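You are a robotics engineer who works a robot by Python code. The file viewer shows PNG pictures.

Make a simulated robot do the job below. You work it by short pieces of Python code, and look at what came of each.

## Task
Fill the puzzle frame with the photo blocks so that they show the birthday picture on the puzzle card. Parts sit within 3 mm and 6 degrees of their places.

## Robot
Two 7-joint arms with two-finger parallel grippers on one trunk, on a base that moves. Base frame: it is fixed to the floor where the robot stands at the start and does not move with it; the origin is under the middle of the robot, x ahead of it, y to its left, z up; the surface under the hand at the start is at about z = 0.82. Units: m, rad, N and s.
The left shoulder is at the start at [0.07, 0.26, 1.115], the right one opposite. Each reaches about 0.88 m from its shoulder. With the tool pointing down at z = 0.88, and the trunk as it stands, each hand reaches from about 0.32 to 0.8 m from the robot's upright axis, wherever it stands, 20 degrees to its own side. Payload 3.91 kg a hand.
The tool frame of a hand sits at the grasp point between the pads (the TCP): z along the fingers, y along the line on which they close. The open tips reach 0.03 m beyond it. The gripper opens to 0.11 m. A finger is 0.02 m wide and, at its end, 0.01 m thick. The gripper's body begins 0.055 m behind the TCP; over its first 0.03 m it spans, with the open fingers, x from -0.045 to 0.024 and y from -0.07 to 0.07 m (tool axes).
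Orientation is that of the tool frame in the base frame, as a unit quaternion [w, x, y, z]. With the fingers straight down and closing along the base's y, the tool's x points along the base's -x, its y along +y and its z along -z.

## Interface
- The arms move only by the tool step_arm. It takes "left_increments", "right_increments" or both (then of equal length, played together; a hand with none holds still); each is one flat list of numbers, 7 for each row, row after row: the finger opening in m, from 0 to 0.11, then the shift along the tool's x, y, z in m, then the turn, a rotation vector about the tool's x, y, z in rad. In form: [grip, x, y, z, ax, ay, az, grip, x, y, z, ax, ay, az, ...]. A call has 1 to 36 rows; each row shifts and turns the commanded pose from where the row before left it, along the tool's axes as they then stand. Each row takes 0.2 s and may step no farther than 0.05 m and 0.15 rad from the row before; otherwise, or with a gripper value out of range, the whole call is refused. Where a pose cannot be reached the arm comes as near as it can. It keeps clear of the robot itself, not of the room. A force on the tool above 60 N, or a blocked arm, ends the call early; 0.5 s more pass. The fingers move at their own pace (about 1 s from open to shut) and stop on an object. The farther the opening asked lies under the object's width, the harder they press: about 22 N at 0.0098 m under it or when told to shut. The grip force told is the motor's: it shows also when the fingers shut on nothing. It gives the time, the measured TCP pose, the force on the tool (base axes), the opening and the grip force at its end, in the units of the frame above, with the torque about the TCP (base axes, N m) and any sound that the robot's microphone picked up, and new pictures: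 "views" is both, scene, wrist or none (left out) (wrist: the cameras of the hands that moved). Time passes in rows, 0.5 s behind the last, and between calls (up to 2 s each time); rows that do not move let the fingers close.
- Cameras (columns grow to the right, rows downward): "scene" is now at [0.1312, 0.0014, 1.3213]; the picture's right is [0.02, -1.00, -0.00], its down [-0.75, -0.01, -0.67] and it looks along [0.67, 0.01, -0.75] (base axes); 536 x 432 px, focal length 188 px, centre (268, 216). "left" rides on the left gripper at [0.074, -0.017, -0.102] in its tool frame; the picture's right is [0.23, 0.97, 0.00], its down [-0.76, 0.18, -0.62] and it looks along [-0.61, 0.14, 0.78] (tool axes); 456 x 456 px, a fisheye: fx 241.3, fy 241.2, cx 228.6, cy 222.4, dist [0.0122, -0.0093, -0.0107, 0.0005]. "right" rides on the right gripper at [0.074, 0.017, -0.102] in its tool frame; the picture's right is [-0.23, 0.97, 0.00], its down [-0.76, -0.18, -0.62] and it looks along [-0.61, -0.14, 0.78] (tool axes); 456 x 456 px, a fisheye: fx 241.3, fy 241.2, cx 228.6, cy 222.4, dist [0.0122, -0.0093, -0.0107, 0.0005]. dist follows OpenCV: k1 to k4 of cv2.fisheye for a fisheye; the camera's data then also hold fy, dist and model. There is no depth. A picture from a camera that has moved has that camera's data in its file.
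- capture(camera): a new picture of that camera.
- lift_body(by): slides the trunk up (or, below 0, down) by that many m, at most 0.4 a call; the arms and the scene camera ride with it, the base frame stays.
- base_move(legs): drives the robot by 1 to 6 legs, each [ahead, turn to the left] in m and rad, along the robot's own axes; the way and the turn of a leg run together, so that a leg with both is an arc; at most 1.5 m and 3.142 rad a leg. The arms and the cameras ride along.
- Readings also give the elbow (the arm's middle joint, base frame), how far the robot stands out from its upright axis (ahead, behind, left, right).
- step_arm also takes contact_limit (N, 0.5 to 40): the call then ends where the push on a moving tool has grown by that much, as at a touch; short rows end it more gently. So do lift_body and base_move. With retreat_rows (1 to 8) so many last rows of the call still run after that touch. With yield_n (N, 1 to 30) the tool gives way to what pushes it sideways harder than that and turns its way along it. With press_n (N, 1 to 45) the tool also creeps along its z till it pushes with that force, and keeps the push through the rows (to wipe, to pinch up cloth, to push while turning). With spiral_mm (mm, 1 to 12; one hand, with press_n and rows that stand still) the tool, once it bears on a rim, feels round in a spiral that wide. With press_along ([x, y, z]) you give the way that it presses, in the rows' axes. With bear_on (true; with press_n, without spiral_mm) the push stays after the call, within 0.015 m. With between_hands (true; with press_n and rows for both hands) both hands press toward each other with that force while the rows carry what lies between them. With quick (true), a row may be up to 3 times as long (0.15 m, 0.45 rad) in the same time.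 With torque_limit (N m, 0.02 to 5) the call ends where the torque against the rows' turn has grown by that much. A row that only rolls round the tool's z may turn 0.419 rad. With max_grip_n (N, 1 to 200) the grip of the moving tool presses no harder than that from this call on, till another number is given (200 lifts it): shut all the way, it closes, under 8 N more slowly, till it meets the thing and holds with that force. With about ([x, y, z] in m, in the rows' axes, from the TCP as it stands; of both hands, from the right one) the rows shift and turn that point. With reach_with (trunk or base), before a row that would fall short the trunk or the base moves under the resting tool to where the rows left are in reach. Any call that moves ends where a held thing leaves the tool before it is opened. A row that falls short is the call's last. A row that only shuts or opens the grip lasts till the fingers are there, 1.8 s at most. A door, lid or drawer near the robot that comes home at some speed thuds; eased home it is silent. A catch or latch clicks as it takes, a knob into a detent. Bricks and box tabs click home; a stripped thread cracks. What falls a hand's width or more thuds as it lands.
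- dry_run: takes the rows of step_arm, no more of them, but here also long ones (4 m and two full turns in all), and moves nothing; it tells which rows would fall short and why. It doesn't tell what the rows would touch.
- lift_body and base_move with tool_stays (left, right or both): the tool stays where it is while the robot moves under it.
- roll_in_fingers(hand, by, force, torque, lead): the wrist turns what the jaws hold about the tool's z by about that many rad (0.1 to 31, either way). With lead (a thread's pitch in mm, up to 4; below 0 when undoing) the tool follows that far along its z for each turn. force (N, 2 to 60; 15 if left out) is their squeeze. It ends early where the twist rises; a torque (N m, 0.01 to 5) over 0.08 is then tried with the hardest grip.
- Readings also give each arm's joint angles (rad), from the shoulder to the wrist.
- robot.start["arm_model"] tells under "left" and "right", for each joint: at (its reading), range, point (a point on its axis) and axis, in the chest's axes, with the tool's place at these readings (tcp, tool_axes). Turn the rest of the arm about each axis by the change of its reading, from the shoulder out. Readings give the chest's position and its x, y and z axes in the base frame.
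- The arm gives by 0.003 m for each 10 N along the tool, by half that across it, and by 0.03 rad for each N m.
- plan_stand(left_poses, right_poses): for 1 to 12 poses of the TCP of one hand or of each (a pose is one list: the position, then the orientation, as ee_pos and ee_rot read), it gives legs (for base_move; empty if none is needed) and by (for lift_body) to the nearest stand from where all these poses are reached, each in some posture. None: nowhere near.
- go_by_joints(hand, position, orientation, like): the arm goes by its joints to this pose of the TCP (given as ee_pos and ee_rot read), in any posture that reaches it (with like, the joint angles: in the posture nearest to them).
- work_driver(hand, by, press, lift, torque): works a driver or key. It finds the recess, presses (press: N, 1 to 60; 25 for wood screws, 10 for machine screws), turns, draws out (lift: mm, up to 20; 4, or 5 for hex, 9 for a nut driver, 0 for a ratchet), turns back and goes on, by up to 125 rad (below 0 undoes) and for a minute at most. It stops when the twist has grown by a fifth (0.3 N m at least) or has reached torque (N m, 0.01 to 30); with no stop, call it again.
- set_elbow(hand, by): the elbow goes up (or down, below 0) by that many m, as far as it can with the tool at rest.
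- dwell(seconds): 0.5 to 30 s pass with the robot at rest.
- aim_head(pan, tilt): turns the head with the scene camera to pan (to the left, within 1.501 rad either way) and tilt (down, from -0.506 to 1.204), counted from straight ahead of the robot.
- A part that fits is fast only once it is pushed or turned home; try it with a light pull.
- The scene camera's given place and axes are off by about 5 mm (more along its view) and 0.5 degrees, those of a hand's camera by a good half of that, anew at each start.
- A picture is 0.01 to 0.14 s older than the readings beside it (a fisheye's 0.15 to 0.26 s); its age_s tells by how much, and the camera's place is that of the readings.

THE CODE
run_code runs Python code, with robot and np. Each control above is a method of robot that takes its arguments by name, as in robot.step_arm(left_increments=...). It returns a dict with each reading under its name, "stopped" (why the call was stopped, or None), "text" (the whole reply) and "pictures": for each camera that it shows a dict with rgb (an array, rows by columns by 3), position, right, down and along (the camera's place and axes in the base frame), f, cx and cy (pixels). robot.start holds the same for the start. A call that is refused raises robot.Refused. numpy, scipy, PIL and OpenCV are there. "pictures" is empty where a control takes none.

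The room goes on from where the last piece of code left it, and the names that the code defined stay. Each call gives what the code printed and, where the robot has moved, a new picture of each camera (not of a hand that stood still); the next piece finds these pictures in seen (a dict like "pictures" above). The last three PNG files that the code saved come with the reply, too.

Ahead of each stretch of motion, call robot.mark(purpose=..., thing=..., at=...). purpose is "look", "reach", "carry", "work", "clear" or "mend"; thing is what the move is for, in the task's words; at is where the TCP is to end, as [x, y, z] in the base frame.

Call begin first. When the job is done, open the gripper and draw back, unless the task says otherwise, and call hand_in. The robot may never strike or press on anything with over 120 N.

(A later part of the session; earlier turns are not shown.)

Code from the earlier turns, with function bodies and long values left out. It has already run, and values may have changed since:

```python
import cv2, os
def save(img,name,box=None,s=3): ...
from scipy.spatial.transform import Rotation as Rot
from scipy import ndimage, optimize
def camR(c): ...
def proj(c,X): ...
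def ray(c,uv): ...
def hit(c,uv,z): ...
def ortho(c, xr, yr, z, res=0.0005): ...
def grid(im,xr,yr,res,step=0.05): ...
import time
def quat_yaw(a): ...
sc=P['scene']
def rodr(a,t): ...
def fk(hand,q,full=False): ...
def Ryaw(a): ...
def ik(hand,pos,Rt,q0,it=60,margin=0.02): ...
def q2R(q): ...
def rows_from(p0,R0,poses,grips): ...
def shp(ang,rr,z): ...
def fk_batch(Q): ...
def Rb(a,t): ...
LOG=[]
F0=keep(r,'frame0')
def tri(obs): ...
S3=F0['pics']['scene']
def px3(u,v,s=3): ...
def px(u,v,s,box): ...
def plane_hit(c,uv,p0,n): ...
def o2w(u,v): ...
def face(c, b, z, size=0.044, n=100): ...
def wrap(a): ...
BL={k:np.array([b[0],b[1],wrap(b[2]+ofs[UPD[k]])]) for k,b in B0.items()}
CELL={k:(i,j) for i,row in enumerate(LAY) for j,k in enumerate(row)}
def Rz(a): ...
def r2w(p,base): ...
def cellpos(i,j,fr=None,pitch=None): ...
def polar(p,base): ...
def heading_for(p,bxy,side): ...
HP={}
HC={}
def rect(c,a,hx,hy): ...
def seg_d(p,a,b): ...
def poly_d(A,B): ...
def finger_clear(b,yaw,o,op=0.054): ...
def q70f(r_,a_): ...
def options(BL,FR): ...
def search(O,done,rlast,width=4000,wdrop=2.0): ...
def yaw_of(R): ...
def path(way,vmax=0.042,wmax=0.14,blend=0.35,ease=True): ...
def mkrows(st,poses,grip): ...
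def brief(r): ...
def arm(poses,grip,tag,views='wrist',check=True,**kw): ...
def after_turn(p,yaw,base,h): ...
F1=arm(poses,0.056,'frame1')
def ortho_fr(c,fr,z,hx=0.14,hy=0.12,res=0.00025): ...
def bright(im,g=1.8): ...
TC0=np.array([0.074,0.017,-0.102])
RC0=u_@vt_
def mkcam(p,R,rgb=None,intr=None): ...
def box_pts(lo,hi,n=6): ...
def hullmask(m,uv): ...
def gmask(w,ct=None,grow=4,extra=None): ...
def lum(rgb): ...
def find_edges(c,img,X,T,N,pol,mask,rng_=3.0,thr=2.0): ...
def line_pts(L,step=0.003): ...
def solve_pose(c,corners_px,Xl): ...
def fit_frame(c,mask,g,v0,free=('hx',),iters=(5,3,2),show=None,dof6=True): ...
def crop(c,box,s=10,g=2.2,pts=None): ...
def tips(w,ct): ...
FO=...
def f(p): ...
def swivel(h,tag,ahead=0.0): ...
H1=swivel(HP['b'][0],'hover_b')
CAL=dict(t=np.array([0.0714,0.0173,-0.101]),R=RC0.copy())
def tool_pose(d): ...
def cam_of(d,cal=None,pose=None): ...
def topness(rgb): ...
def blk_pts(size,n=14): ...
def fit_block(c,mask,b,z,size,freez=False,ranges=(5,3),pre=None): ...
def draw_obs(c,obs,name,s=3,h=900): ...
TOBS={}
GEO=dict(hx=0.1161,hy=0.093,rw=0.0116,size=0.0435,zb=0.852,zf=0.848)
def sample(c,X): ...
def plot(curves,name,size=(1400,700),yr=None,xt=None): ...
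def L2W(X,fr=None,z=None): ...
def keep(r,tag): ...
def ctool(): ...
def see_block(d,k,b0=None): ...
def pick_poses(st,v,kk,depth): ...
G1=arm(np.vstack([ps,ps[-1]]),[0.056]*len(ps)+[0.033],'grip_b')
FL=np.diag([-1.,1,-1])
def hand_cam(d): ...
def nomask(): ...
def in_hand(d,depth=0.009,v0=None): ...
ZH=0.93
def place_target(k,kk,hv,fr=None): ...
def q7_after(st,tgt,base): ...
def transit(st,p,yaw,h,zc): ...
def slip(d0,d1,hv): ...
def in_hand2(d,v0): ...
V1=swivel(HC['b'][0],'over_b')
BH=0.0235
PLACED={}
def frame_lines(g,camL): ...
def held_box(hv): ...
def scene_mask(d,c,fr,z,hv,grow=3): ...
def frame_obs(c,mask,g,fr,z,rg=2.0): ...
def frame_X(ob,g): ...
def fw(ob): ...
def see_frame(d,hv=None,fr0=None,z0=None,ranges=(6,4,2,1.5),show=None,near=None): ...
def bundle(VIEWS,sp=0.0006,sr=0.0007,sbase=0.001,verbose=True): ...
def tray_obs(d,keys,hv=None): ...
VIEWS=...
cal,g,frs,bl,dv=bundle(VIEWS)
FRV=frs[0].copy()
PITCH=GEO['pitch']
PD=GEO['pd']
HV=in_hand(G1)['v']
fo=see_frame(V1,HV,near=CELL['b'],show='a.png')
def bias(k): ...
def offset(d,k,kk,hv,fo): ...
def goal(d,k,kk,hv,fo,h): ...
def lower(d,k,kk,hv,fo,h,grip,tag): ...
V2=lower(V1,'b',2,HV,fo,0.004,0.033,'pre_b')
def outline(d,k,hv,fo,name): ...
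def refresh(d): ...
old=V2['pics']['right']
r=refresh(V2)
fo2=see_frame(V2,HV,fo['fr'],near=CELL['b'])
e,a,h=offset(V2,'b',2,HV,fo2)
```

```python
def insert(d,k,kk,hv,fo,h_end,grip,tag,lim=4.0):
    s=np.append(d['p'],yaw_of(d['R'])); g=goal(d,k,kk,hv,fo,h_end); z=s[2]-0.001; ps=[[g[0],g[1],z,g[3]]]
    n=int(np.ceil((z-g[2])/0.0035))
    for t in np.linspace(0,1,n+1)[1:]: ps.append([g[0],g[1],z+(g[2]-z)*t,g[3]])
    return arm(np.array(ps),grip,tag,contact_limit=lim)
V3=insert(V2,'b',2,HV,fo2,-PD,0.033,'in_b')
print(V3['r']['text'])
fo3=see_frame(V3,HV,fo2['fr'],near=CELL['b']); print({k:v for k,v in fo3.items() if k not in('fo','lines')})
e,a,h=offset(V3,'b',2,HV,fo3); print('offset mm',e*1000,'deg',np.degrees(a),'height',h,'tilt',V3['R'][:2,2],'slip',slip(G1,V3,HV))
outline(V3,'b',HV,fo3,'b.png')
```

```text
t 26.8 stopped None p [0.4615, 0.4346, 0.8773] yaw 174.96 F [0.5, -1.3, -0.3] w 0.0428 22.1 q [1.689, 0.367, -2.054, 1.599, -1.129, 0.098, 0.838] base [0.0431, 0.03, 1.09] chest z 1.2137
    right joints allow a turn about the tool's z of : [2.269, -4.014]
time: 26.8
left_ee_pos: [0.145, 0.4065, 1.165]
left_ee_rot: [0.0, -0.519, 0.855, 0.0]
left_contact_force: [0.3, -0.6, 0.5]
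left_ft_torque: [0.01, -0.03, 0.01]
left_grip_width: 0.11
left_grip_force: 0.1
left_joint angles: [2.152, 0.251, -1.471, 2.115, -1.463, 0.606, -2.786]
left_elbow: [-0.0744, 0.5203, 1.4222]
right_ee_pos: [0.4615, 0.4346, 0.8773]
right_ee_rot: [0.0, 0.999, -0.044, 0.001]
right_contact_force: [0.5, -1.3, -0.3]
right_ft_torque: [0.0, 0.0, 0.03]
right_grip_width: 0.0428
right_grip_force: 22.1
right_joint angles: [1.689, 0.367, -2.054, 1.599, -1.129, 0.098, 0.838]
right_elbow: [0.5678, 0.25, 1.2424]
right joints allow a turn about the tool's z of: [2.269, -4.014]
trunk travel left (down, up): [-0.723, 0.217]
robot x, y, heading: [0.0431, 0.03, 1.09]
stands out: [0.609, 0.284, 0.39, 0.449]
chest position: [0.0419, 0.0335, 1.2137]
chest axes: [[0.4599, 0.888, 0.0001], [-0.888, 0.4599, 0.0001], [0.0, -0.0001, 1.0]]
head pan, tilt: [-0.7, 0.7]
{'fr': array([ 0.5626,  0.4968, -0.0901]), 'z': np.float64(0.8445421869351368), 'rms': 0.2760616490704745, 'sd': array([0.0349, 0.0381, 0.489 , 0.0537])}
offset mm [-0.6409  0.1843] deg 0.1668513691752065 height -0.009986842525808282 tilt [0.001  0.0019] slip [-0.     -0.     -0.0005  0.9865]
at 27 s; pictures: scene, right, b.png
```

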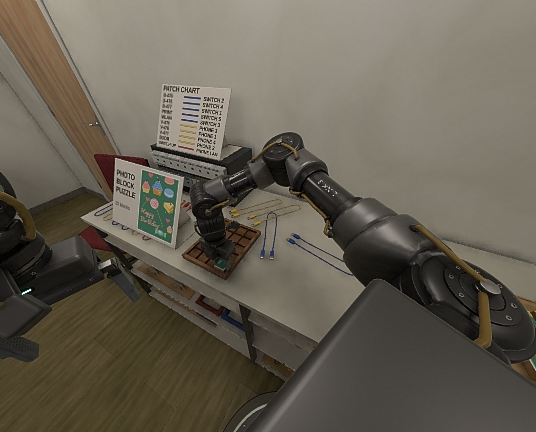

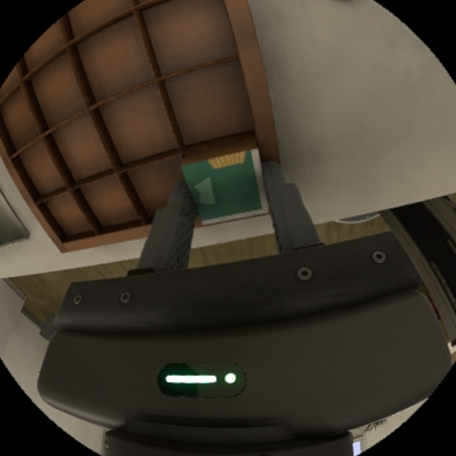

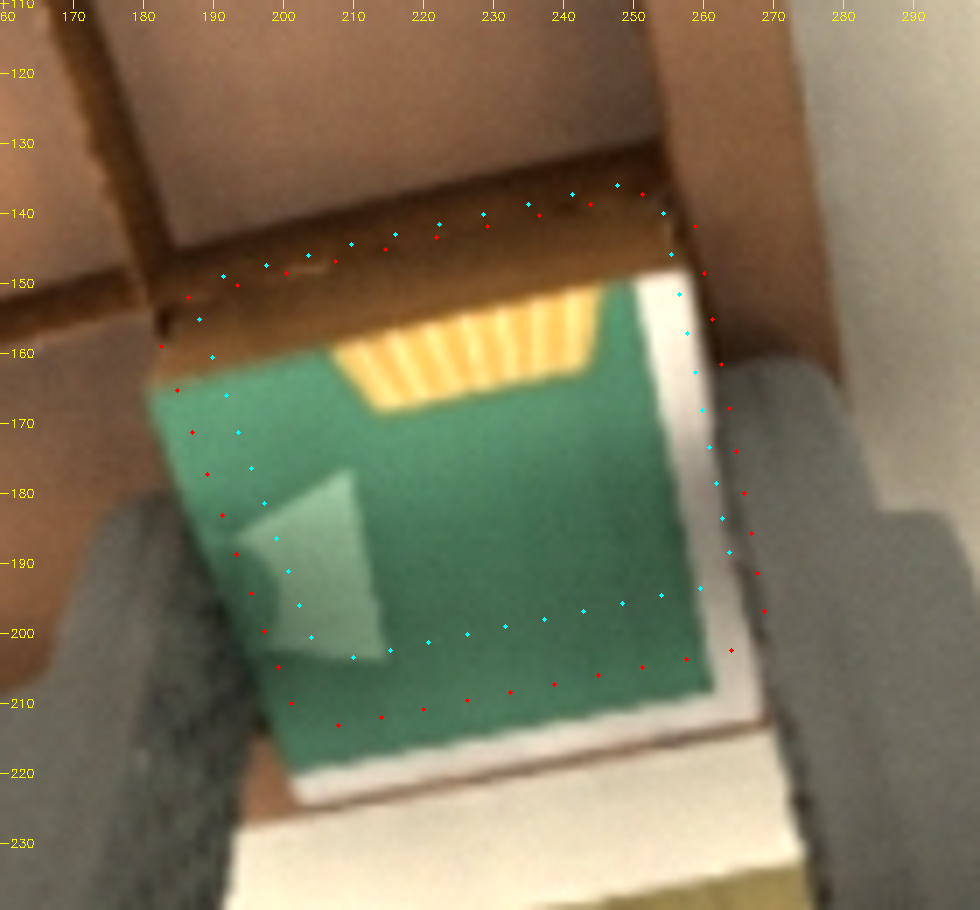

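```python
def name(k): return 'photo block for row %d, column %d'%(CELL[k][0]+1,CELL[k][1]+1)
def fl(v): return [round(float(x),4) for x in v]
def seat(d,k,fo,hv=None):
    """top face of a placed block against its pocket: mm, mm, deg, mm over the nominal height"""
    c=cam_of(d); xy=cellpos(*CELL[k],fo['fr'],PITCH); z=fo['z']+BH-PD
    o=fit_block(c,gmask(d['w'],ctool(),1,None if hv is None else held_box(hv)),[*xy,fo['fr'][2]],z,GEO['size'],True,(2.5,2))
    if o is None: return None
    v=o['v']; e=Rz(-fo['fr'][2])[:2,:2]@(v[:2]-xy)
    return np.round([e[0]*1000,e[1]*1000,np.degrees(wrap(v[2]-fo['fr'][2])),(v[3]-z)*1000,o['rms'],min(o['sides'])],2)
def release(k,fo,op=0.054):
    st=LOG[-1]; s=np.append(st['p'],yaw_of(st['R'])); up=lambda dz: s+np.array([0,0,dz,0])
    robot.mark(purpose='clear',thing=name(k),at=fl(up(0.035)[:3]))
    d=arm(np.array([s,up(0.008),up(0.022),up(0.035)]),op,'clear_'+k)
    PLACED[k]=True; f2=see_frame(d,None,fo['fr'],near=CELL[k]); d['ff']=f2
    print('frame',f2['fr'],round(f2['z'],4),'rms %.2f'%f2['rms'],'seat of',k,seat(d,k,f2)); return d
def goto_pick(k,kk,op=0.055):
    st=LOG[-1]; HP[k]=heading_for(BL[k],st['chest'][:2],-1)
    robot.mark(purpose='reach',thing=name(k),at=fl([BL[k][0],BL[k][1],GEO['zb']+0.021]))
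    base=np.array([*st['chest'][:2],st['base'][2]]); y0=yaw_of(st['R']); tgt=after_turn([BL[k][0],BL[k][1],ZH],BL[k][2]+kk*np.pi/2,base,HP[k][0]); tgt[3]=y0+wrap(tgt[3]-y0)
    q7=q7_after(st,tgt,base); tgt[3]+=2*np.pi*(int(q7>np.pi)-int(q7<-np.pi))
    arm(path([np.append(st['p'],y0),tgt]),op,'to_'+k,views='none')
    d=swivel(HP[k][0],'hover_'+k); return d
R1=release('b',fo3)
save(bright(R1['pics']['right']['rgb'],1.5),'a.png',(60,0,400,280),3)
H2=goto_pick('s',1)
o=see_block(H2,'s'); print(o['v'],BL['s'],o['rms'],o['sides'],H2['p'])
draw_obs(cam_of(H2),[o],'b.png',2,600)
```

```text
t 28.1 stopped None p [0.4623, 0.4351, 0.914] yaw 174.84 F [0.0, -0.2, 0.8] w 0.054 0.0 q [1.749, 0.379, -2.021, 1.625, -1.18, 0.15, 0.848] base [0.0432, 0.03, 1.09] chest z 1.2137
    right joints allow a turn about the tool's z of : [2.094, -4.014]
frame [ 0.5629  0.4954 -0.0876] 0.8457 rms 0.27 seat of b [-0.31  0.43 -0.06 -0.82  0.15 14.  ]
t 30.3 stopped None p [0.7206, 0.253, 0.9303] yaw -139.40 F [-1.1, 0.4, -0.4] w 0.0548 0.1 q [1.913, 0.995, -2.224, 1.574, -1.204, 0.183, -0.634] base [0.0432, 0.03, 1.09] chest z 1.2141
    right joints allow a turn about the tool's z of : [3.665, -2.443]
t 34.1 stopped None p [0.4729, -0.5318, 0.929] yaw 149.87 F [0.8, 0.3, -0.2] w 0.0548 0.0 q [1.913, 0.995, -2.222, 1.574, -1.206, 0.18, -0.63] base [0.0404, 0.0345, -0.138] chest z 1.2141
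[ 0.4657 -0.5418  1.0273  0.8507] [ 0.4677 -0.5386  1.0379] 0.2138399464675289 [14, 9, 13, 14] [ 0.4728 -0.5331  0.9294]
at 34 s; pictures: scene, right, left, a.png, b.png
```

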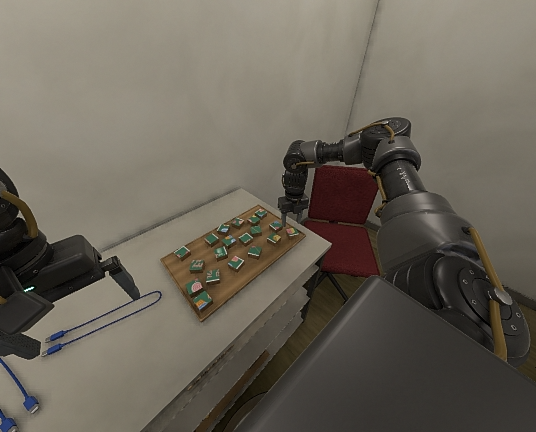

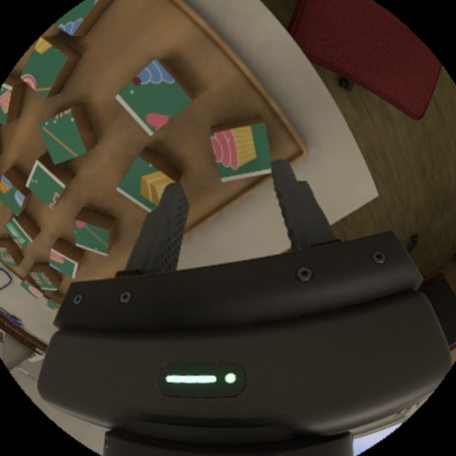

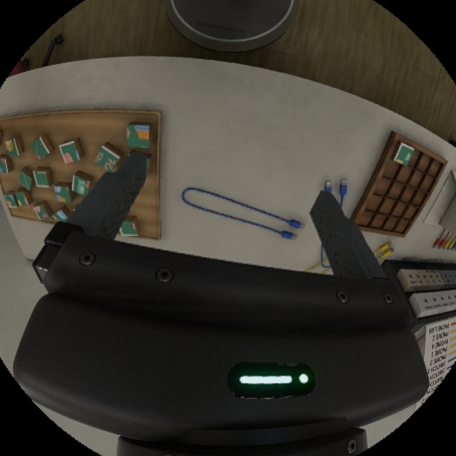

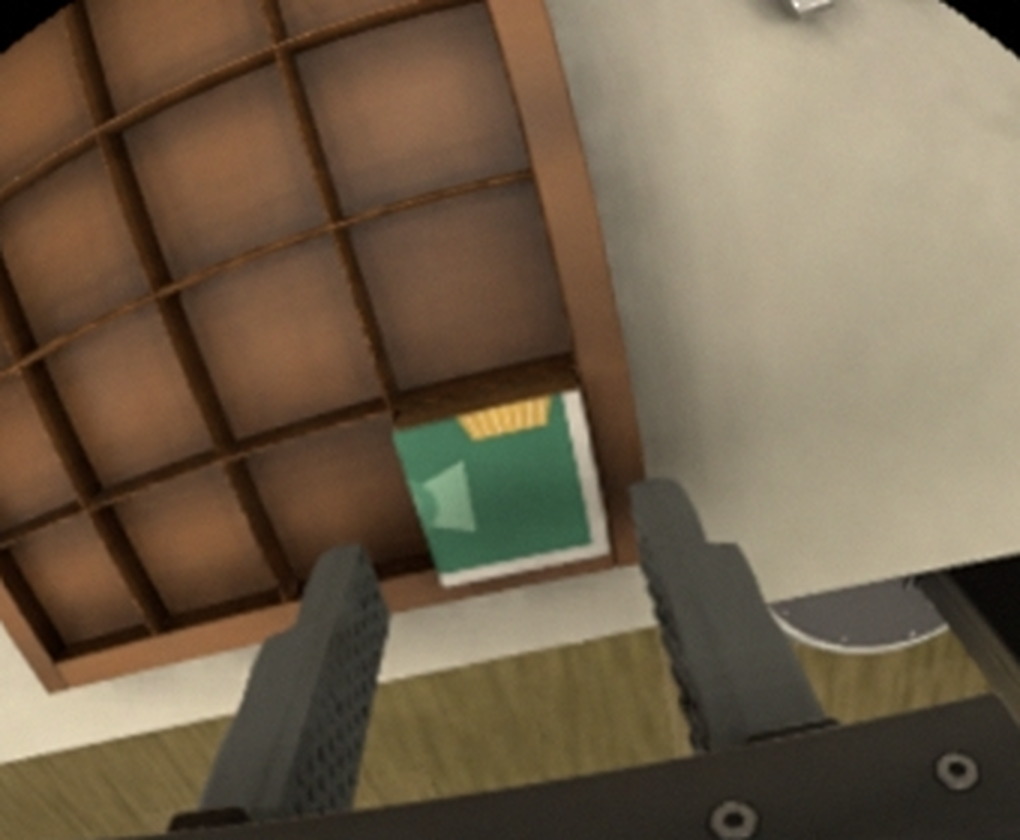

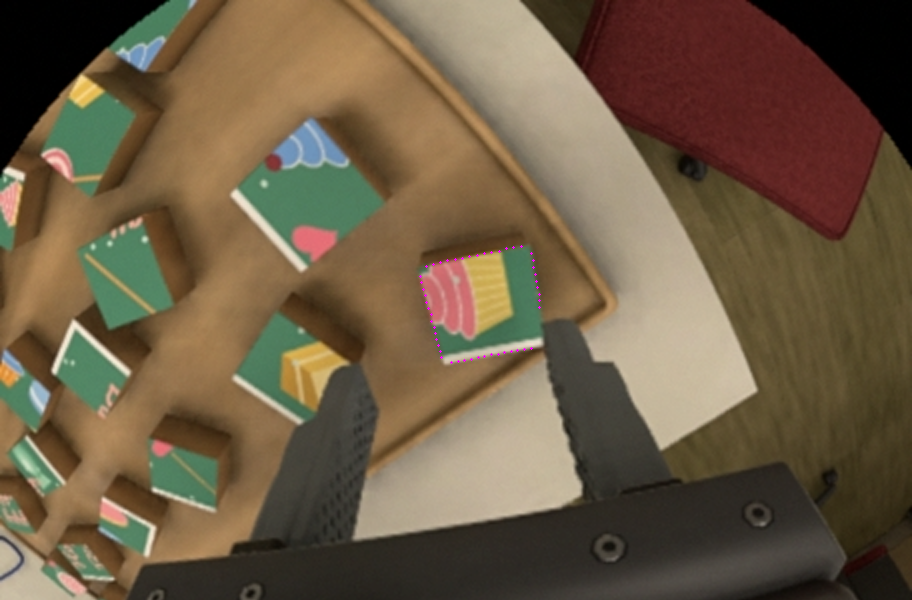

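```python
def swivel(h,tag,ahead=0.0):
    st=LOG[-1]; r=robot.base_move(legs=[[float(ahead),float((h-st['base'][2])*1.007)]]); brief(r)
    r['pictures']['right']=robot.capture(camera='right')['pictures']['right']; return keep(r,tag)
def brief(r):
    print('t',r['time'],'STOP '+str(r['stopped']) if r['stopped'] else '','p',r['right_ee_pos'],'F',r['right_contact_force'],'w',r['right_grip_width'],r['right_grip_force'],'q7',r['right_joint angles'][6],'base',r['robot x, y, heading'])
    known=set(robot.start.keys())
    for k_,v_ in r.items():
        if k_ not in known and 'allow a turn' not in k_: print('   ',k_,':',v_)
CUR={}
def left_in_tray(): return [k for k in BL if k not in PLACED and k!=CUR.get('k')]
def grasp(k,kk,depth=0.009,op=0.055):
    d=LOG[-1]; CUR.clear(); CUR.update(k=k,kk=kk,depth=depth)
    o=see_block(d,k); assert o and o['rms']<0.4 and min(o['sides'])>=5 and abs(o['v'][3]-GEO['zb'])<0.004 and np.linalg.norm(o['v'][:2]-BL[k][:2])<0.008,o and (o['v'],o['rms'],o['sides'])
    obs=tray_obs(d,left_in_tray()); obs[k]=o; VIEWS.append(dict(d=d,bo=obs,stand=len(LOG)))
    for j,oj in obs.items():
        if np.linalg.norm(oj['v'][:2]-d['p'][:2])<0.16:
            c=cam_of(d); v=oj['v']; f_=(GEO['zb']-c['position'][2])/(v[3]-c['position'][2]); BL[j]=np.array([*(c['position'][:2]+(v[:2]-c['position'][:2])*f_),wrap(v[2])])
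    v=o['v'].copy(); v[3]=0.6*v[3]+0.4*GEO['zb']; v[:2]=0.6*v[:2]+0.4*BL[k][:2]
    cl=min([finger_clear(v,v[2]+kk*np.pi/2,BL[j],op) for j in left_in_tray()]+[1]); print('block',k,o['v'],'finger room %.4f'%cl); assert cl>0.002
    ps=pick_poses(d,v,kk,depth); g=arm(np.vstack([ps,ps[-1]]),[op]*len(ps)+[0.033],'grip_'+k)
    assert not g['r']['stopped'] and 0.0415<g['w']<0.0445
    oh=in_hand(g,depth); CUR.update(g=g,hv=oh['v']); print('held',oh['v'],'rms %.2f'%oh['rms'],oh['sides'],'top z',round(g['p'][2]+oh['v'][3],4)); CUR['oh']=oh; return g
def carry():
    k,kk,hv=CUR['k'],CUR['kk'],CUR['hv']; st=LOG[-1]
    xy,yaw=place_target(k,kk,hv); HC[k]=heading_for(xy,st['chest'][:2],1)
    robot.mark(purpose='carry',thing=name(k),at=fl([*xy,GEO['zf']-PD+BH-hv[3]]))
    zh=ZH+(0.009-CUR['depth'])
    t=arm(transit(st,[*xy,zh],yaw,HC[k][0],0.925),0.033,'lift_'+k,views='none'); assert not t['r']['stopped'] and t['w']>0.04
    d=swivel(HC[k][0],'over_'+k); assert not d['r']['stopped']
    fo=see_frame(d,hv,near=CELL[k],show='a.png'); CUR['fo']=fo; VIEWS.append(dict(d=d,fo=fo['fo'],stand=len(LOG)))
    e,a,h=offset(d,k,kk,hv,fo); print('frame',fo['fr'],round(fo['z'],4),'rms %.2f'%fo['rms'],len(fo['fo']),fo['sd'],'offset',e*1000,'slip',slip(CUR['g'],d,hv)); return d
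G=grasp('s',1)
V=carry()
print(CUR['fo']['lines'])
save(crop(hand_cam(G),(170,130,285,235),5,1.6,CUR['oh']['e']),'h.png',None,1)
```

```text
block s [ 0.4657 -0.5418  1.0273  0.8507] finger room 0.0242
t 36.1  p [0.4652, -0.5416, 0.8715] F [0.1, 0.2, 0.0] w 0.043 21.9 q7 -0.667 base [0.0404, 0.0345, -0.138]
held [-0.0002  0.0001  0.0034 -0.0212] rms 0.31 [14, 12, 10, 12] top z 0.851
t 41.0  p [0.5775, -0.534, 0.9294] F [-0.2, 0.7, -0.6] w 0.043 21.6 q7 1.784 base [0.0404, 0.0345, -0.138]
t 45.3  p [0.615, 0.5645, 0.9287] F [0.4, 0.3, 0.5] w 0.043 22.2 q7 1.78 base [0.0397, 0.0336, 1.426]
frame [ 0.5648  0.4974 -0.0895] 0.8452 rms 0.28 651 [0.0264 0.035  0.3636 0.0507] offset [-2.1821  2.7017] slip [ 0.     -0.0001  0.0006  0.9943]
{'xc-1.5': (31, -0.1), 'xf-1.5': (31, -0.1), 'xi-1': (24, -0.37), 'xo-1': (35, -0.19), 'xb-1': (26, -0.05), 'xc-0.5': (31, 0.26), 'xf-0.5': (31, 0.03), 'xi+1': (42, 0.05), 'xo+1': (60, 0.02), 'xb+1': (42, 0.08), 'xc+1.5': (26, -0.1), 'xf+1.5': (28, -0.26), 'yc-1': (21, 0.58), 'yf-1': (22, 0.33), 'yi+1': (30, 0.02), 'yo+1': (39, 0.04), 'yc+1': (54, 0.39), 'yf+1': (50, -0.1), 'yb+1': (28, 0.15)}
at 45 s; pictures: scene, right, left, a.png, h.png
```

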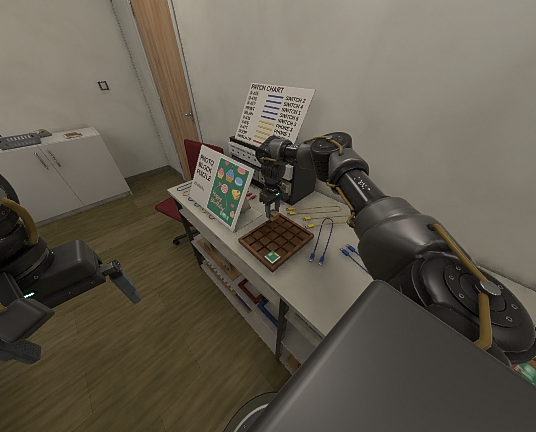

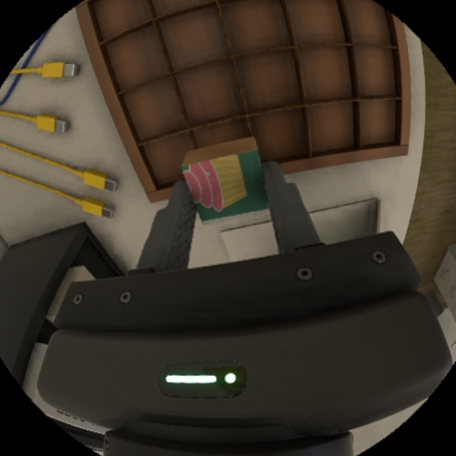

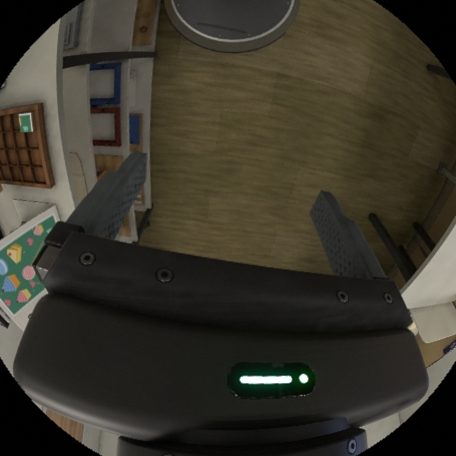

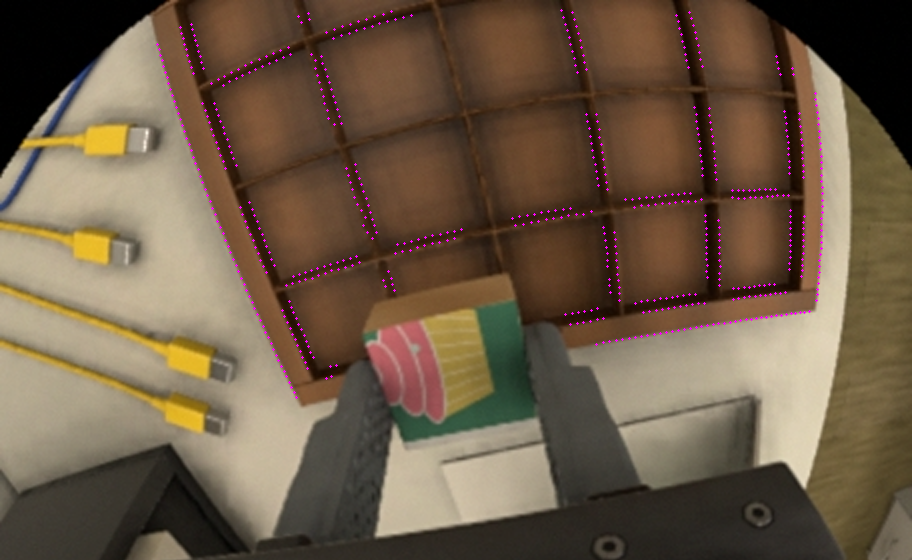

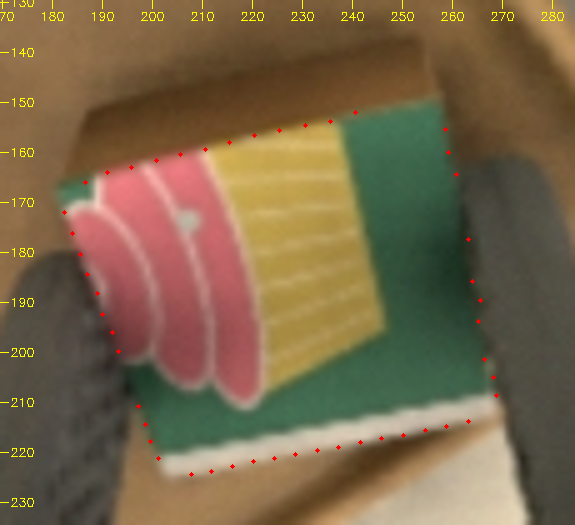

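```python
STAT=[]
def set_in(gain=0.7,h0=0.004,h_end=None):
    k,kk,hv,fo=CUR['k'],CUR['kk'],CUR['hv'],CUR['fo']; d=LOG[-1]
    d2=lower(d,k,kk,hv,fo,h0,0.033,'pre_'+k); f2=see_frame(d2,hv,fo['fr'],near=CELL[k]); e,a,h=offset(d2,k,kk,hv,f2); CUR['fo']=f2
    print('above: offset',e*1000,'deg %.2f h %.4f'%(np.degrees(a),h),'rms %.2f'%f2['rms'],len(f2['fo']),f2['sd'][:2],'tilt',d2['R'][:2,2])
    assert not d2['r']['stopped'] and np.linalg.norm(e)<0.0025 and abs(a)<0.02 and f2['rms']<0.45 and max(f2['sd'][:2])<0.15
    s=np.append(d2['p'],yaw_of(d2['R'])); g=goal(d2,k,kk,hv,f2,-PD-0.0003 if h_end is None else h_end); g[:2]+=(1-gain)*e
    z=s[2]-0.001; n=int(np.ceil((z-g[2])/0.0035)); ps=[[g[0],g[1],z+(g[2]-z)*t,g[3]] for t in np.linspace(0,1,n+1)]
    d3=arm(np.array(ps),0.033,'in_'+k,contact_limit=4.0); f3=see_frame(d3,hv,f2['fr'],near=CELL[k]); e3,a3,h3=offset(d3,k,kk,hv,f3); CUR['fo']=f3; sl=slip(CUR['g'],d3,hv)
    print('in: offset',e3*1000,'deg %.2f h %.4f'%(np.degrees(a3),h3),'rms %.2f'%f3['rms'],'slip',sl)
    STAT.append((k,e,e3,h3)); CUR['h']=h3; CUR['sl']=sl; VIEWS.append(dict(d=d3,fo=f3['fo'],stand=VIEWS[-1]['stand'])); return d3
D=set_in()
outline(D,'s',CUR['hv'],CUR['fo'],'b.png')
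```

```text
t 46.5  p [0.6184, 0.5615, 0.8919] F [-1.0, -0.3, 0.0] w 0.043 22.1 q7 1.813 base [0.0397, 0.0336, 1.424]
above: offset [ 0.6543 -1.147 ] deg -0.15 h 0.0043 rms 0.23 568 [0.0242 0.0317] tilt [-0.0019 -0.0021]
t 48.3  p [0.6174, 0.5623, 0.8766] F [0.0, 1.4, 0.1] w 0.043 22.4 q7 1.819 base [0.0397, 0.0336, 1.424]
in: offset [0.3886 0.3317] deg -0.15 h -0.0106 rms 0.26 slip [-0.     -0.0001  0.0004  0.9945]
at 48 s; pictures: scene, right, b.png
```

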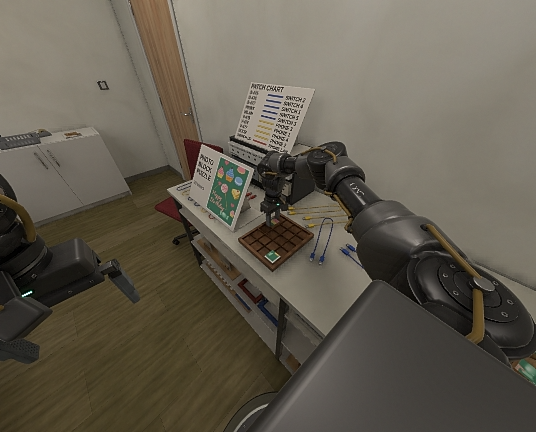

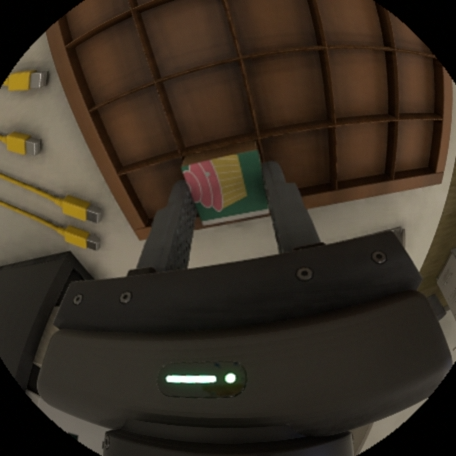

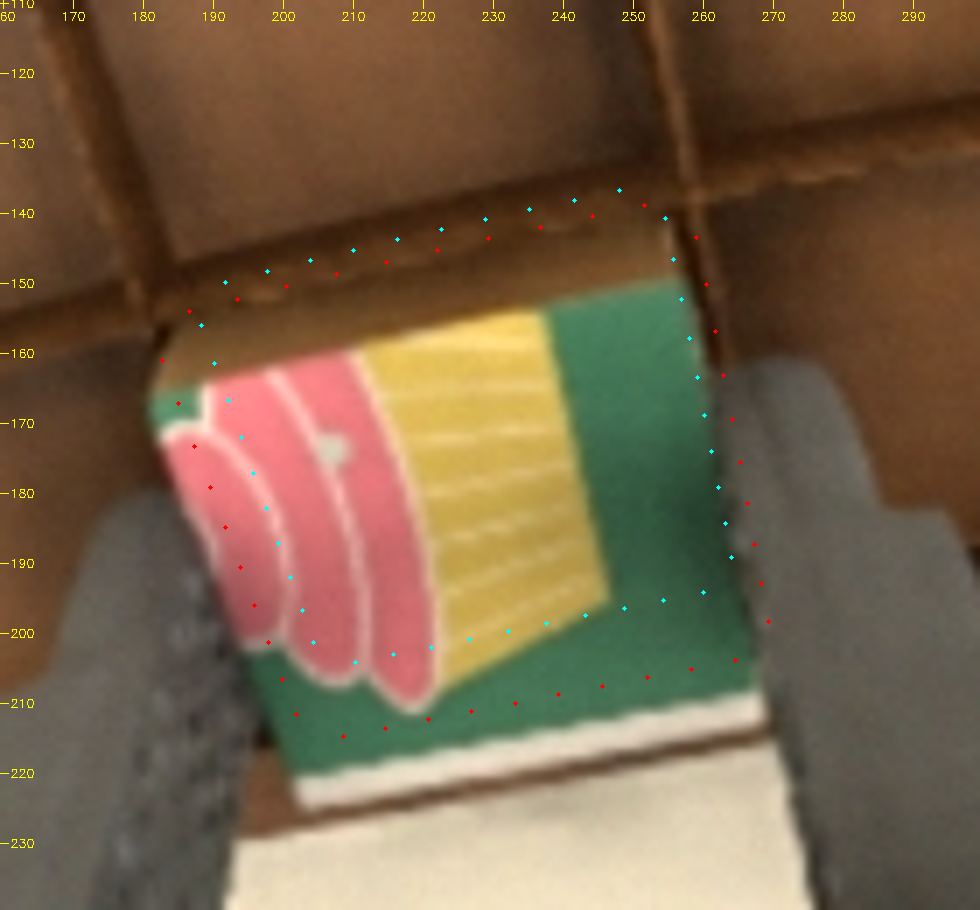

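```python
R_=release('s',CUR['fo']); CUR.clear()
H_=goto_pick('a',2)
G=grasp('a',2)
V=carry()
save(crop(hand_cam(G),(170,130,285,235),4,1.6,CUR['oh']['e']),'h.png',None,1)
```

```text
t 49.4  p [0.6167, 0.5624, 0.9122] F [0.3, 0.0, -0.6] w 0.0541 0.0 q7 1.803 base [0.0397, 0.0336, 1.424]
frame [ 0.5651  0.4967 -0.0873] 0.8442 rms 0.24 seat of s [-0.04 -0.16 -0.17 -0.94  0.18 14.  ]
t 51.6  p [0.6088, 0.4635, 0.9308] F [-0.1, 0.0, -0.3] w 0.055 0.1 q7 0.977 base [0.0397, 0.0336, 1.424]
t 54.5  p [0.7228, -0.1659, 0.9317] F [0.6, 0.2, -0.5] w 0.055 0.0 q7 0.979 base [0.0393, 0.0318, 0.481]
block a [ 0.7252 -0.1591 -1.498   0.8518] finger room 0.0287
t 57.2  p [0.7248, -0.1595, 0.8711] F [-0.7, -0.1, -0.4] w 0.043 22.3 q7 0.963 base [0.0393, 0.0318, 0.482]
held [-0.001   0.      0.0052 -0.02  ] rms 0.30 [12, 14, 11, 14] top z 0.8521
t 58.7  p [0.8037, -0.2391, 0.931] F [0.0, 0.4, -0.7] w 0.043 22.0 q7 0.204 base [0.0393, 0.0318, 0.482]
t 62.0  p [0.664, 0.5558, 0.9312] F [0.0, -0.6, 0.8] w 0.043 22.3 q7 0.202 base [0.0408, 0.0362, 1.523]
frame [ 0.5642  0.497  -0.0885] 0.843 rms 0.24 449 [0.0563 0.0579 0.6286 0.0872] offset [ 1.2121 -3.103 ] slip [-0.     -0.     -0.0007  0.9826]
at 62 s; pictures: scene, right, left, a.png, h.png
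```

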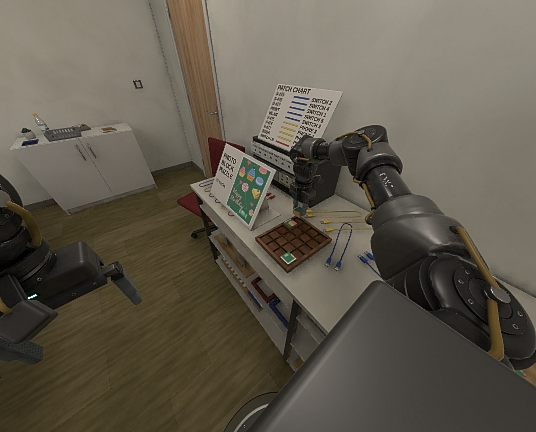

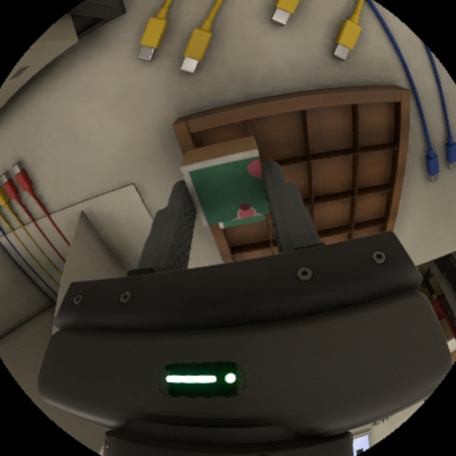

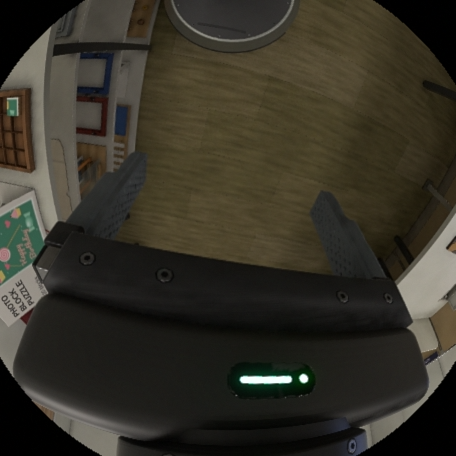

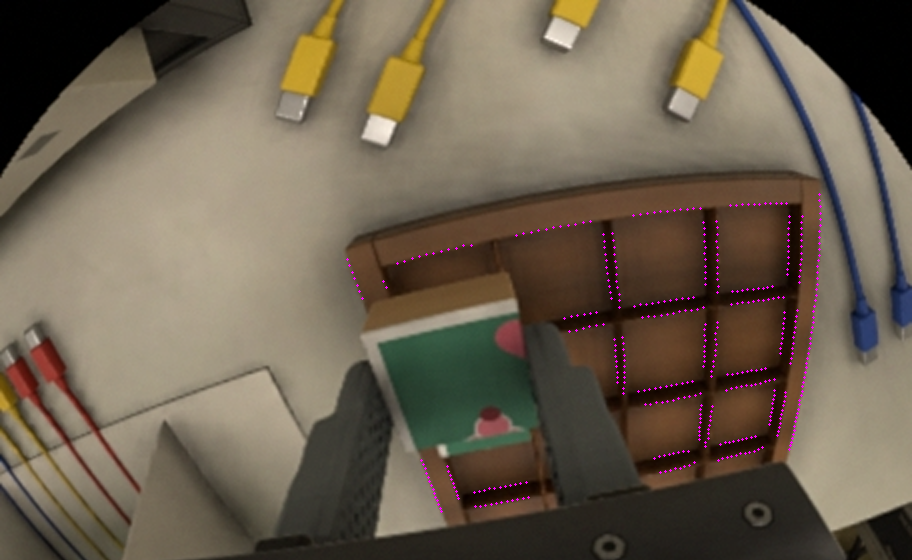

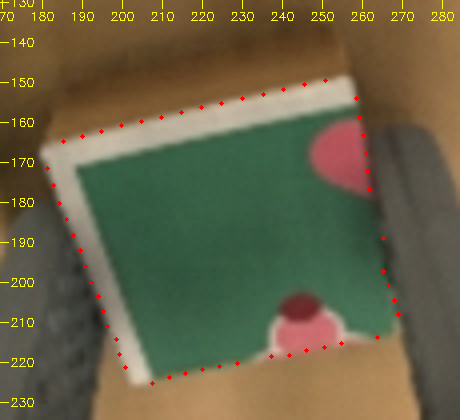

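```python
for nm,a,b in (('rack bottom',(411,522),(862,566)),('rack top',(305,357),(868,412)),('upper panel low',(331,430),(853,477)),('lower panel low',(378,497),(848,535)),('lower panel top',(352,447),(851,502))):
    print(nm,tri([(sc,px3(*a)),(S3,px3(*b))]))
c=cam_of(LOG[-1]); print('cam',c['position'],'rack foot seen',hit(c,np.array([123.,12.]),0.824))
def in_hand(d,depth=0.009):
    c=hand_cam(d); m=gmask(d['w']+0.012,ctool(),0); z0=-0.03+depth
    o=fit_block(c,m,[0,0,0],z0,GEO['size'],True,(7,3)); o['raw']=o['v'].copy()
    z=(o['v'][3]+z0+(GEO['zb']-d['p'][2]))/3
    def f(p): return np.append(((proj(c,(o['U']*GEO['size'])@Rz(p[2]).T+np.array([p[0],p[1],z]))-o['e'])*o['n']).sum(1),[(p[2]-0.003)/0.003,p[1]/0.0003])
    so=optimize.least_squares(f,o['v'][:3],loss='soft_l1',f_scale=0.5,x_scale=1e-3); o['v']=np.append(so.x,z); return o
oh=in_hand(CUR['g']); print(oh['raw'],oh['v']); CUR['hv']=oh['v']
```

```text
rack bottom (array([0.7902, 0.5735, 0.8424]), [[0.0, 0.1], [0.0, -0.1]])
rack top (array([0.8322, 0.6117, 1.0588]), [[-1.2, -2.7], [-0.4, 2.1]])
upper panel low (array([0.7984, 0.6081, 0.9784]), [[-0.2, -0.8], [-0.2, 0.6]])
lower panel low (array([0.832 , 0.6344, 0.858 ]), [[-0.1, -0.4], [-0.1, 0.3]])
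lower panel top (array([0.8285, 0.6264, 0.9296]), [[0.1, 1.4], [0.5, -1.1]])
cam [0.7331 0.5314 1.031 ] rack foot seen [0.8133 0.5955 0.824 ]
[-0.001   0.      0.0052 -0.02  ] [-0.0007 -0.0001  0.0032 -0.0207]
at 62 s; pictures: none, as the robot has not moved
```

```python
def finish():
    k=CUR['k']; d=LOG[-1]
    assert CUR['h']<-PD+0.0018 and (CUR['sl'] is None or np.abs(CUR['sl'][:2]).max()<0.0006),(CUR['h'],CUR['sl'])
    r=release(k,CUR['fo']); CUR.clear(); save(bright(r['pics']['right']['rgb'],1.5),'b.png',(40,0,420,280),2); return r
D=set_in(); R_=finish()
```

```text
t 63.7  p [0.6633, 0.5593, 0.8931] F [-0.5, 0.0, -0.8] w 0.043 21.4 q7 0.201 base [0.0408, 0.0362, 1.523]
above: offset [-0.0557 -0.72  ] deg -0.32 h 0.0043 rms 0.23 330 [0.0508 0.0646] tilt [0.0027 0.0034]
t 65.3  p [0.6634, 0.5607, 0.8777] F [0.9, -1.1, -0.4] w 0.043 22.6 q7 0.182 base [0.0408, 0.0362, 1.523]
in: offset [0.0589 1.0112] deg 0.20 h -0.0086 rms 0.22 slip [ 0.     -0.     -0.0004  0.9831]
Traceback (most recent call last):
  File "code37", line 6, in <module>
    D=set_in(); R_=finish()
                   ~~~~~~^^
  File "code37", line 4, in finish
    assert CUR['h']<-PD+0.0018 and (CUR['sl'] is None or np.abs(CUR['sl'][:2]).max()<0.0006),(CUR['h'],CUR['sl'])
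           ^^^^^^^^^^^^^^^^^^^^^^^^^^^^^^^^^^^^^^^^^^^^^^^^^^^^^^^^^^^^^^^^^^^^^^^^^^^^^^^^^
AssertionError: (np.float64(-0.008640114432399537), array([ 0.    , -0.    , -0.0004,  0.9831]))
at 65 s; pictures: scene, right
```

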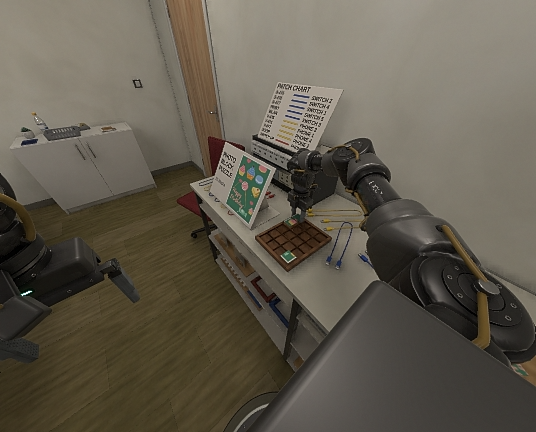

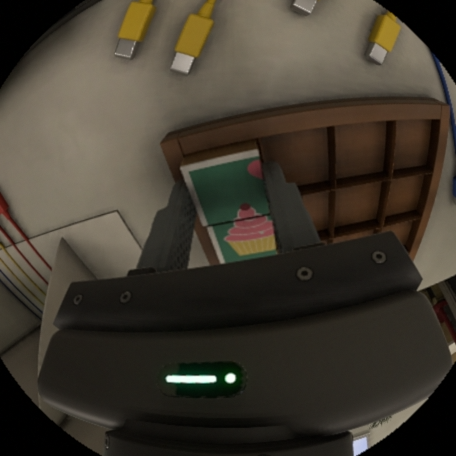

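```python
print(CUR['fo']['fr'],CUR['fo']['z'],CUR['fo']['lines'])
def finish(lim=-0.007):
    k=CUR['k']; d=LOG[-1]
    assert CUR['h']<lim and (CUR['sl'] is None or np.abs(CUR['sl'][:2]).max()<0.0006) and np.linalg.norm(d['r']['right_contact_force'])<8,(CUR['h'],CUR['sl'])
    r=release(k,CUR['fo']); CUR.clear(); save(bright(r['pics']['right']['rgb'],1.5),'b.png',(40,0,420,280),2); return r
R_=finish()
print(seat(R_,'s',R_['ff']))
VIEWS.append(dict(d=R_,fo=R_['ff']['fo'],stand=VIEWS[-1]['stand']))
t0=time.time(); res=bundle(VIEWS); print(time.time()-t0)
```

```text
[ 0.5639  0.4968 -0.0882] 0.8417138842343115 {'xc+0.5': (11, 0.2), 'xf+0.5': (18, 0.17), 'xi+1': (33, 0.16), 'xc+1.5': (26, -0.01), 'xf+1.5': (22, 0.21), 'yi-1': (26, -0.21), 'yo-1': (36, -0.12), 'yc-1': (20, -0.02), 'yf-1': (19, 0.01), 'yb-1': (20, 0.12), 'yc+0': (21, -0.19), 'yf+0': (19, 0.11), 'yo+1': (15, -0.02)}
t 66.6  p [0.6639, 0.559, 0.9126] F [-0.4, 0.4, 0.7] w 0.054 0.1 q7 0.176 base [0.0408, 0.0362, 1.523]
frame [ 0.5661  0.4968 -0.0903] 0.8442 rms 0.20 seat of a [-0.12  0.74  0.22 -0.39  0.14 14.  ]
[-0.52 -0.09 -0.09 -1.22  0.13 14.  ]
cost 239.42972993459 cal [ 0.0721  0.0176 -0.102  -0.0015 -0.0011  0.0044] +- [0.5211 0.2753 0.9526 0.5633 0.6866 2.2205]
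{'hx': 0.11775, 'hy': 0.0941, 'rw': 0.01171, 'size': 0.04372, 'zb': 0.85199, 'zf': 0.84449, 'pitch': 0.04745, 'co': -0.00025, 'dt': 0.00258, 'pd': 0.01086}
frame [[ 0.5641  0.4966 -0.0891]] fingers [0.0011 0.0097]
view rms [0.4865 0.4261 1.0073 0.1959 0.3863 0.2944] stand rms [0.2836 0.4243 0.6685]
9.575273990631104
at 67 s; pictures: scene, right, b.png
```

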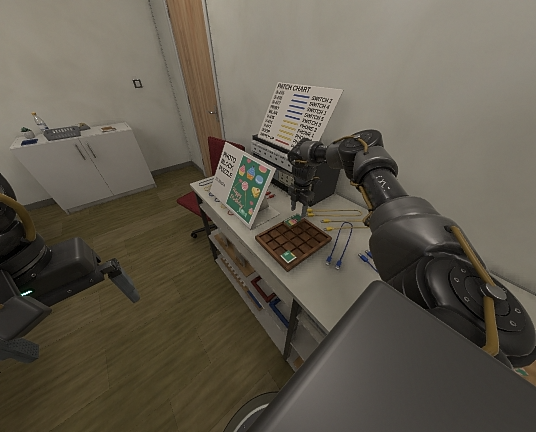

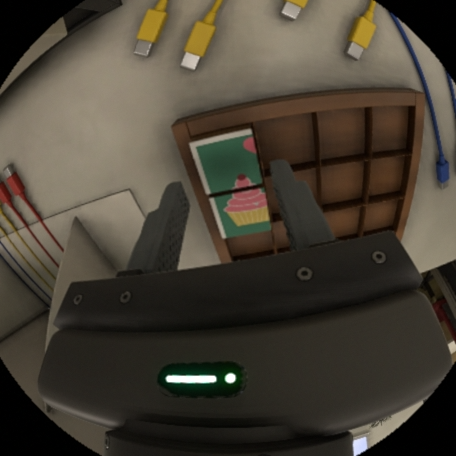

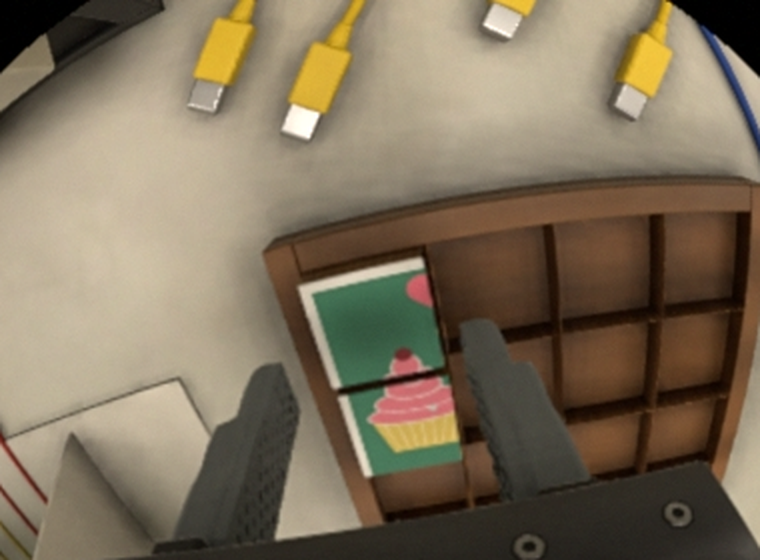

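```python
def adopt(res):
    global FRV,PITCH,PD
    cal,g,frs,bl,dv=res; CAL.update(cal); GEO.update(g); FRV=frs[-1].copy(); PITCH=GEO['pitch']; PD=GEO['pd']
    for k,b in bl.items():
        if k not in PLACED: BL[k]=np.array([b[0],b[1],wrap(b[2])])
adopt(res)
ESYS=np.array([0.0001,-0.0006])
def set_in(gain=0.7,h0=0.004,h_end=None):
    k,kk,hv,fo=CUR['k'],CUR['kk'],CUR['hv'],CUR['fo']; d=LOG[-1]
    d2=lower(d,k,kk,hv,fo,h0,0.033,'pre_'+k); f2=see_frame(d2,hv,fo['fr'],near=CELL[k]); e,a,h=offset(d2,k,kk,hv,f2); CUR['fo']=f2
    print('above: offset',e*1000,'deg %.2f h %.4f'%(np.degrees(a),h),'rms %.2f'%f2['rms'],len(f2['fo']),f2['sd'][:2],'tilt',d2['R'][:2,2])
    assert not d2['r']['stopped'] and np.linalg.norm(e)<0.0025 and abs(a)<0.02 and f2['rms']<0.45 and max(f2['sd'][:2])<0.15
    return ease_in(gain,h_end)
def ease_in(gain=0.7,h_end=None):
    k,kk,hv,f2=CUR['k'],CUR['kk'],CUR['hv'],CUR['fo']; d2=LOG[-1]; e,a,h=offset(d2,k,kk,hv,f2)
    s=np.append(d2['p'],yaw_of(d2['R'])); g=goal(d2,k,kk,hv,f2,-PD if h_end is None else h_end); g[:2]+=e-gain*(e-ESYS); g[3]+=0.4*a
    z=s[2]-0.001; n=int(np.ceil((z-g[2])/0.0035)); ps=[[g[0],g[1],z+(g[2]-z)*t,g[3]] for t in np.linspace(0,1,n+1)]
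    d3=arm(np.array(ps),0.033,'in_'+k,contact_limit=4.0); f3=see_frame(d3,hv,f2['fr'],near=CELL[k]); e3,a3,h3=offset(d3,k,kk,hv,f3); CUR['fo']=f3; sl=slip(CUR['g'],d3,hv)
    print('in: offset',e3*1000,'deg %.2f h %.4f'%(np.degrees(a3),h3),'rms %.2f'%f3['rms'],'slip',sl)
    STAT.append((k,e,e3,h3)); CUR['h']=h3; CUR['sl']=sl; VIEWS.append(dict(d=d3,fo=f3['fo'],stand=VIEWS[-1]['stand'])); return d3
def cycle(k,kk):
    goto_pick(k,kk); grasp(k,kk); carry(); set_in(); return finish()
R_=cycle('i',1)
```

```text
t 68.6  p [0.4961, 0.4835, 0.9299] F [0.0, 0.8, -0.6] w 0.0551 0.0 q7 -0.101 base [0.0408, 0.0362, 1.523]
t 72.3  p [0.6005, -0.2741, 0.9303] F [0.7, 0.0, -0.2] w 0.0551 0.1 q7 -0.101 base [0.0416, 0.0308, 0.238]
block i [ 0.6098 -0.2596  1.1807  0.8522] finger room 0.0085
t 74.3  p [0.6102, -0.26, 0.8725] F [0.1, -0.4, 0.3] w 0.0432 21.5 q7 -0.127 base [0.0416, 0.0308, 0.238]
held [ 0.0005 -0.0001  0.0035 -0.0205] rms 0.39 [14, 14, 14, 9] top z 0.8515
t 79.1  p [0.6577, -0.0141, 0.9291] F [-0.3, 0.3, 0.4] w 0.0432 21.6 q7 2.323 base [0.0416, 0.0308, 0.238]
t 82.2  p [0.4624, 0.4878, 0.9291] F [0.9, -0.5, -0.1] w 0.0432 21.5 q7 2.321 base [0.0398, 0.0343, 1.139]
frame [ 0.5636  0.4956 -0.0904] 0.845 rms 0.24 677 [0.0385 0.0316 0.4328 0.0606] offset [-4.9464  7.6917] slip [ 0.      0.0001 -0.0019  0.9883]
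t 83.9  p [0.4669, 0.4799, 0.8933] F [-0.4, 0.2, 0.4] w 0.0432 21.1 q7 2.318 base [0.0398, 0.0343, 1.138]
above: offset [ 0.7319 -0.4561] deg 0.20 h 0.0051 rms 0.24 584 [0.0421 0.0302] tilt [0.0008 0.0002]
t 85.3 STOP stopped in row 4 (right hand): the force on the tool changed by as much as was asked; the commanded pose now lies on the row's line, as far along as the tool got p [0.4651, 0.4794, 0.8882] F [-0.1, -1.4, 1.4] w 0.0432 21.1 q7 2.323 base [0.0398, 0.0343, 1.138]
    stopped in row 4 (right hand) : the force on the tool changed by as much as was asked; the commanded pose now lies on the row's line, as far along as the tool got
in: offset [-1.2176 -0.5587] deg -0.23 h 0.0000 rms 0.26 slip [-0.      0.0001 -0.0006  0.9897]
Traceback (most recent call last):
  File "code39", line 24, in <module>
    R_=cycle('i',1)
  File "code39", line 23, in cycle
    goto_pick(k,kk); grasp(k,kk); carry(); set_in(); return finish()
                                                            ~~~~~~^^
  File "code38", line 5, in finish
    assert CUR['h']<lim and (CUR['sl'] is None or np.abs(CUR['sl'][:2]).max()<0.0006) and np.linalg.norm(d['r']['right_contact_force'])<8,(CUR['h'],CUR['sl'])
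           ^^^^^^^^^^^^^^^^^^^^^^^^^^^^^^^^^^^^^^^^^^^^^^^^^^^^^^^^^^^^^^^^^^^^^^^^^^^^^^^^^^^^^^^^^^^^^^^^^^^^^^^^^^^^^^^^^^^^^^^^^^^^^^
AssertionError: (np.float64(1.961217510060287e-05), array([-0.    ,  0.0001, -0.0006,  0.9897]))
at 85 s; pictures: scene, right, left, a.png
```

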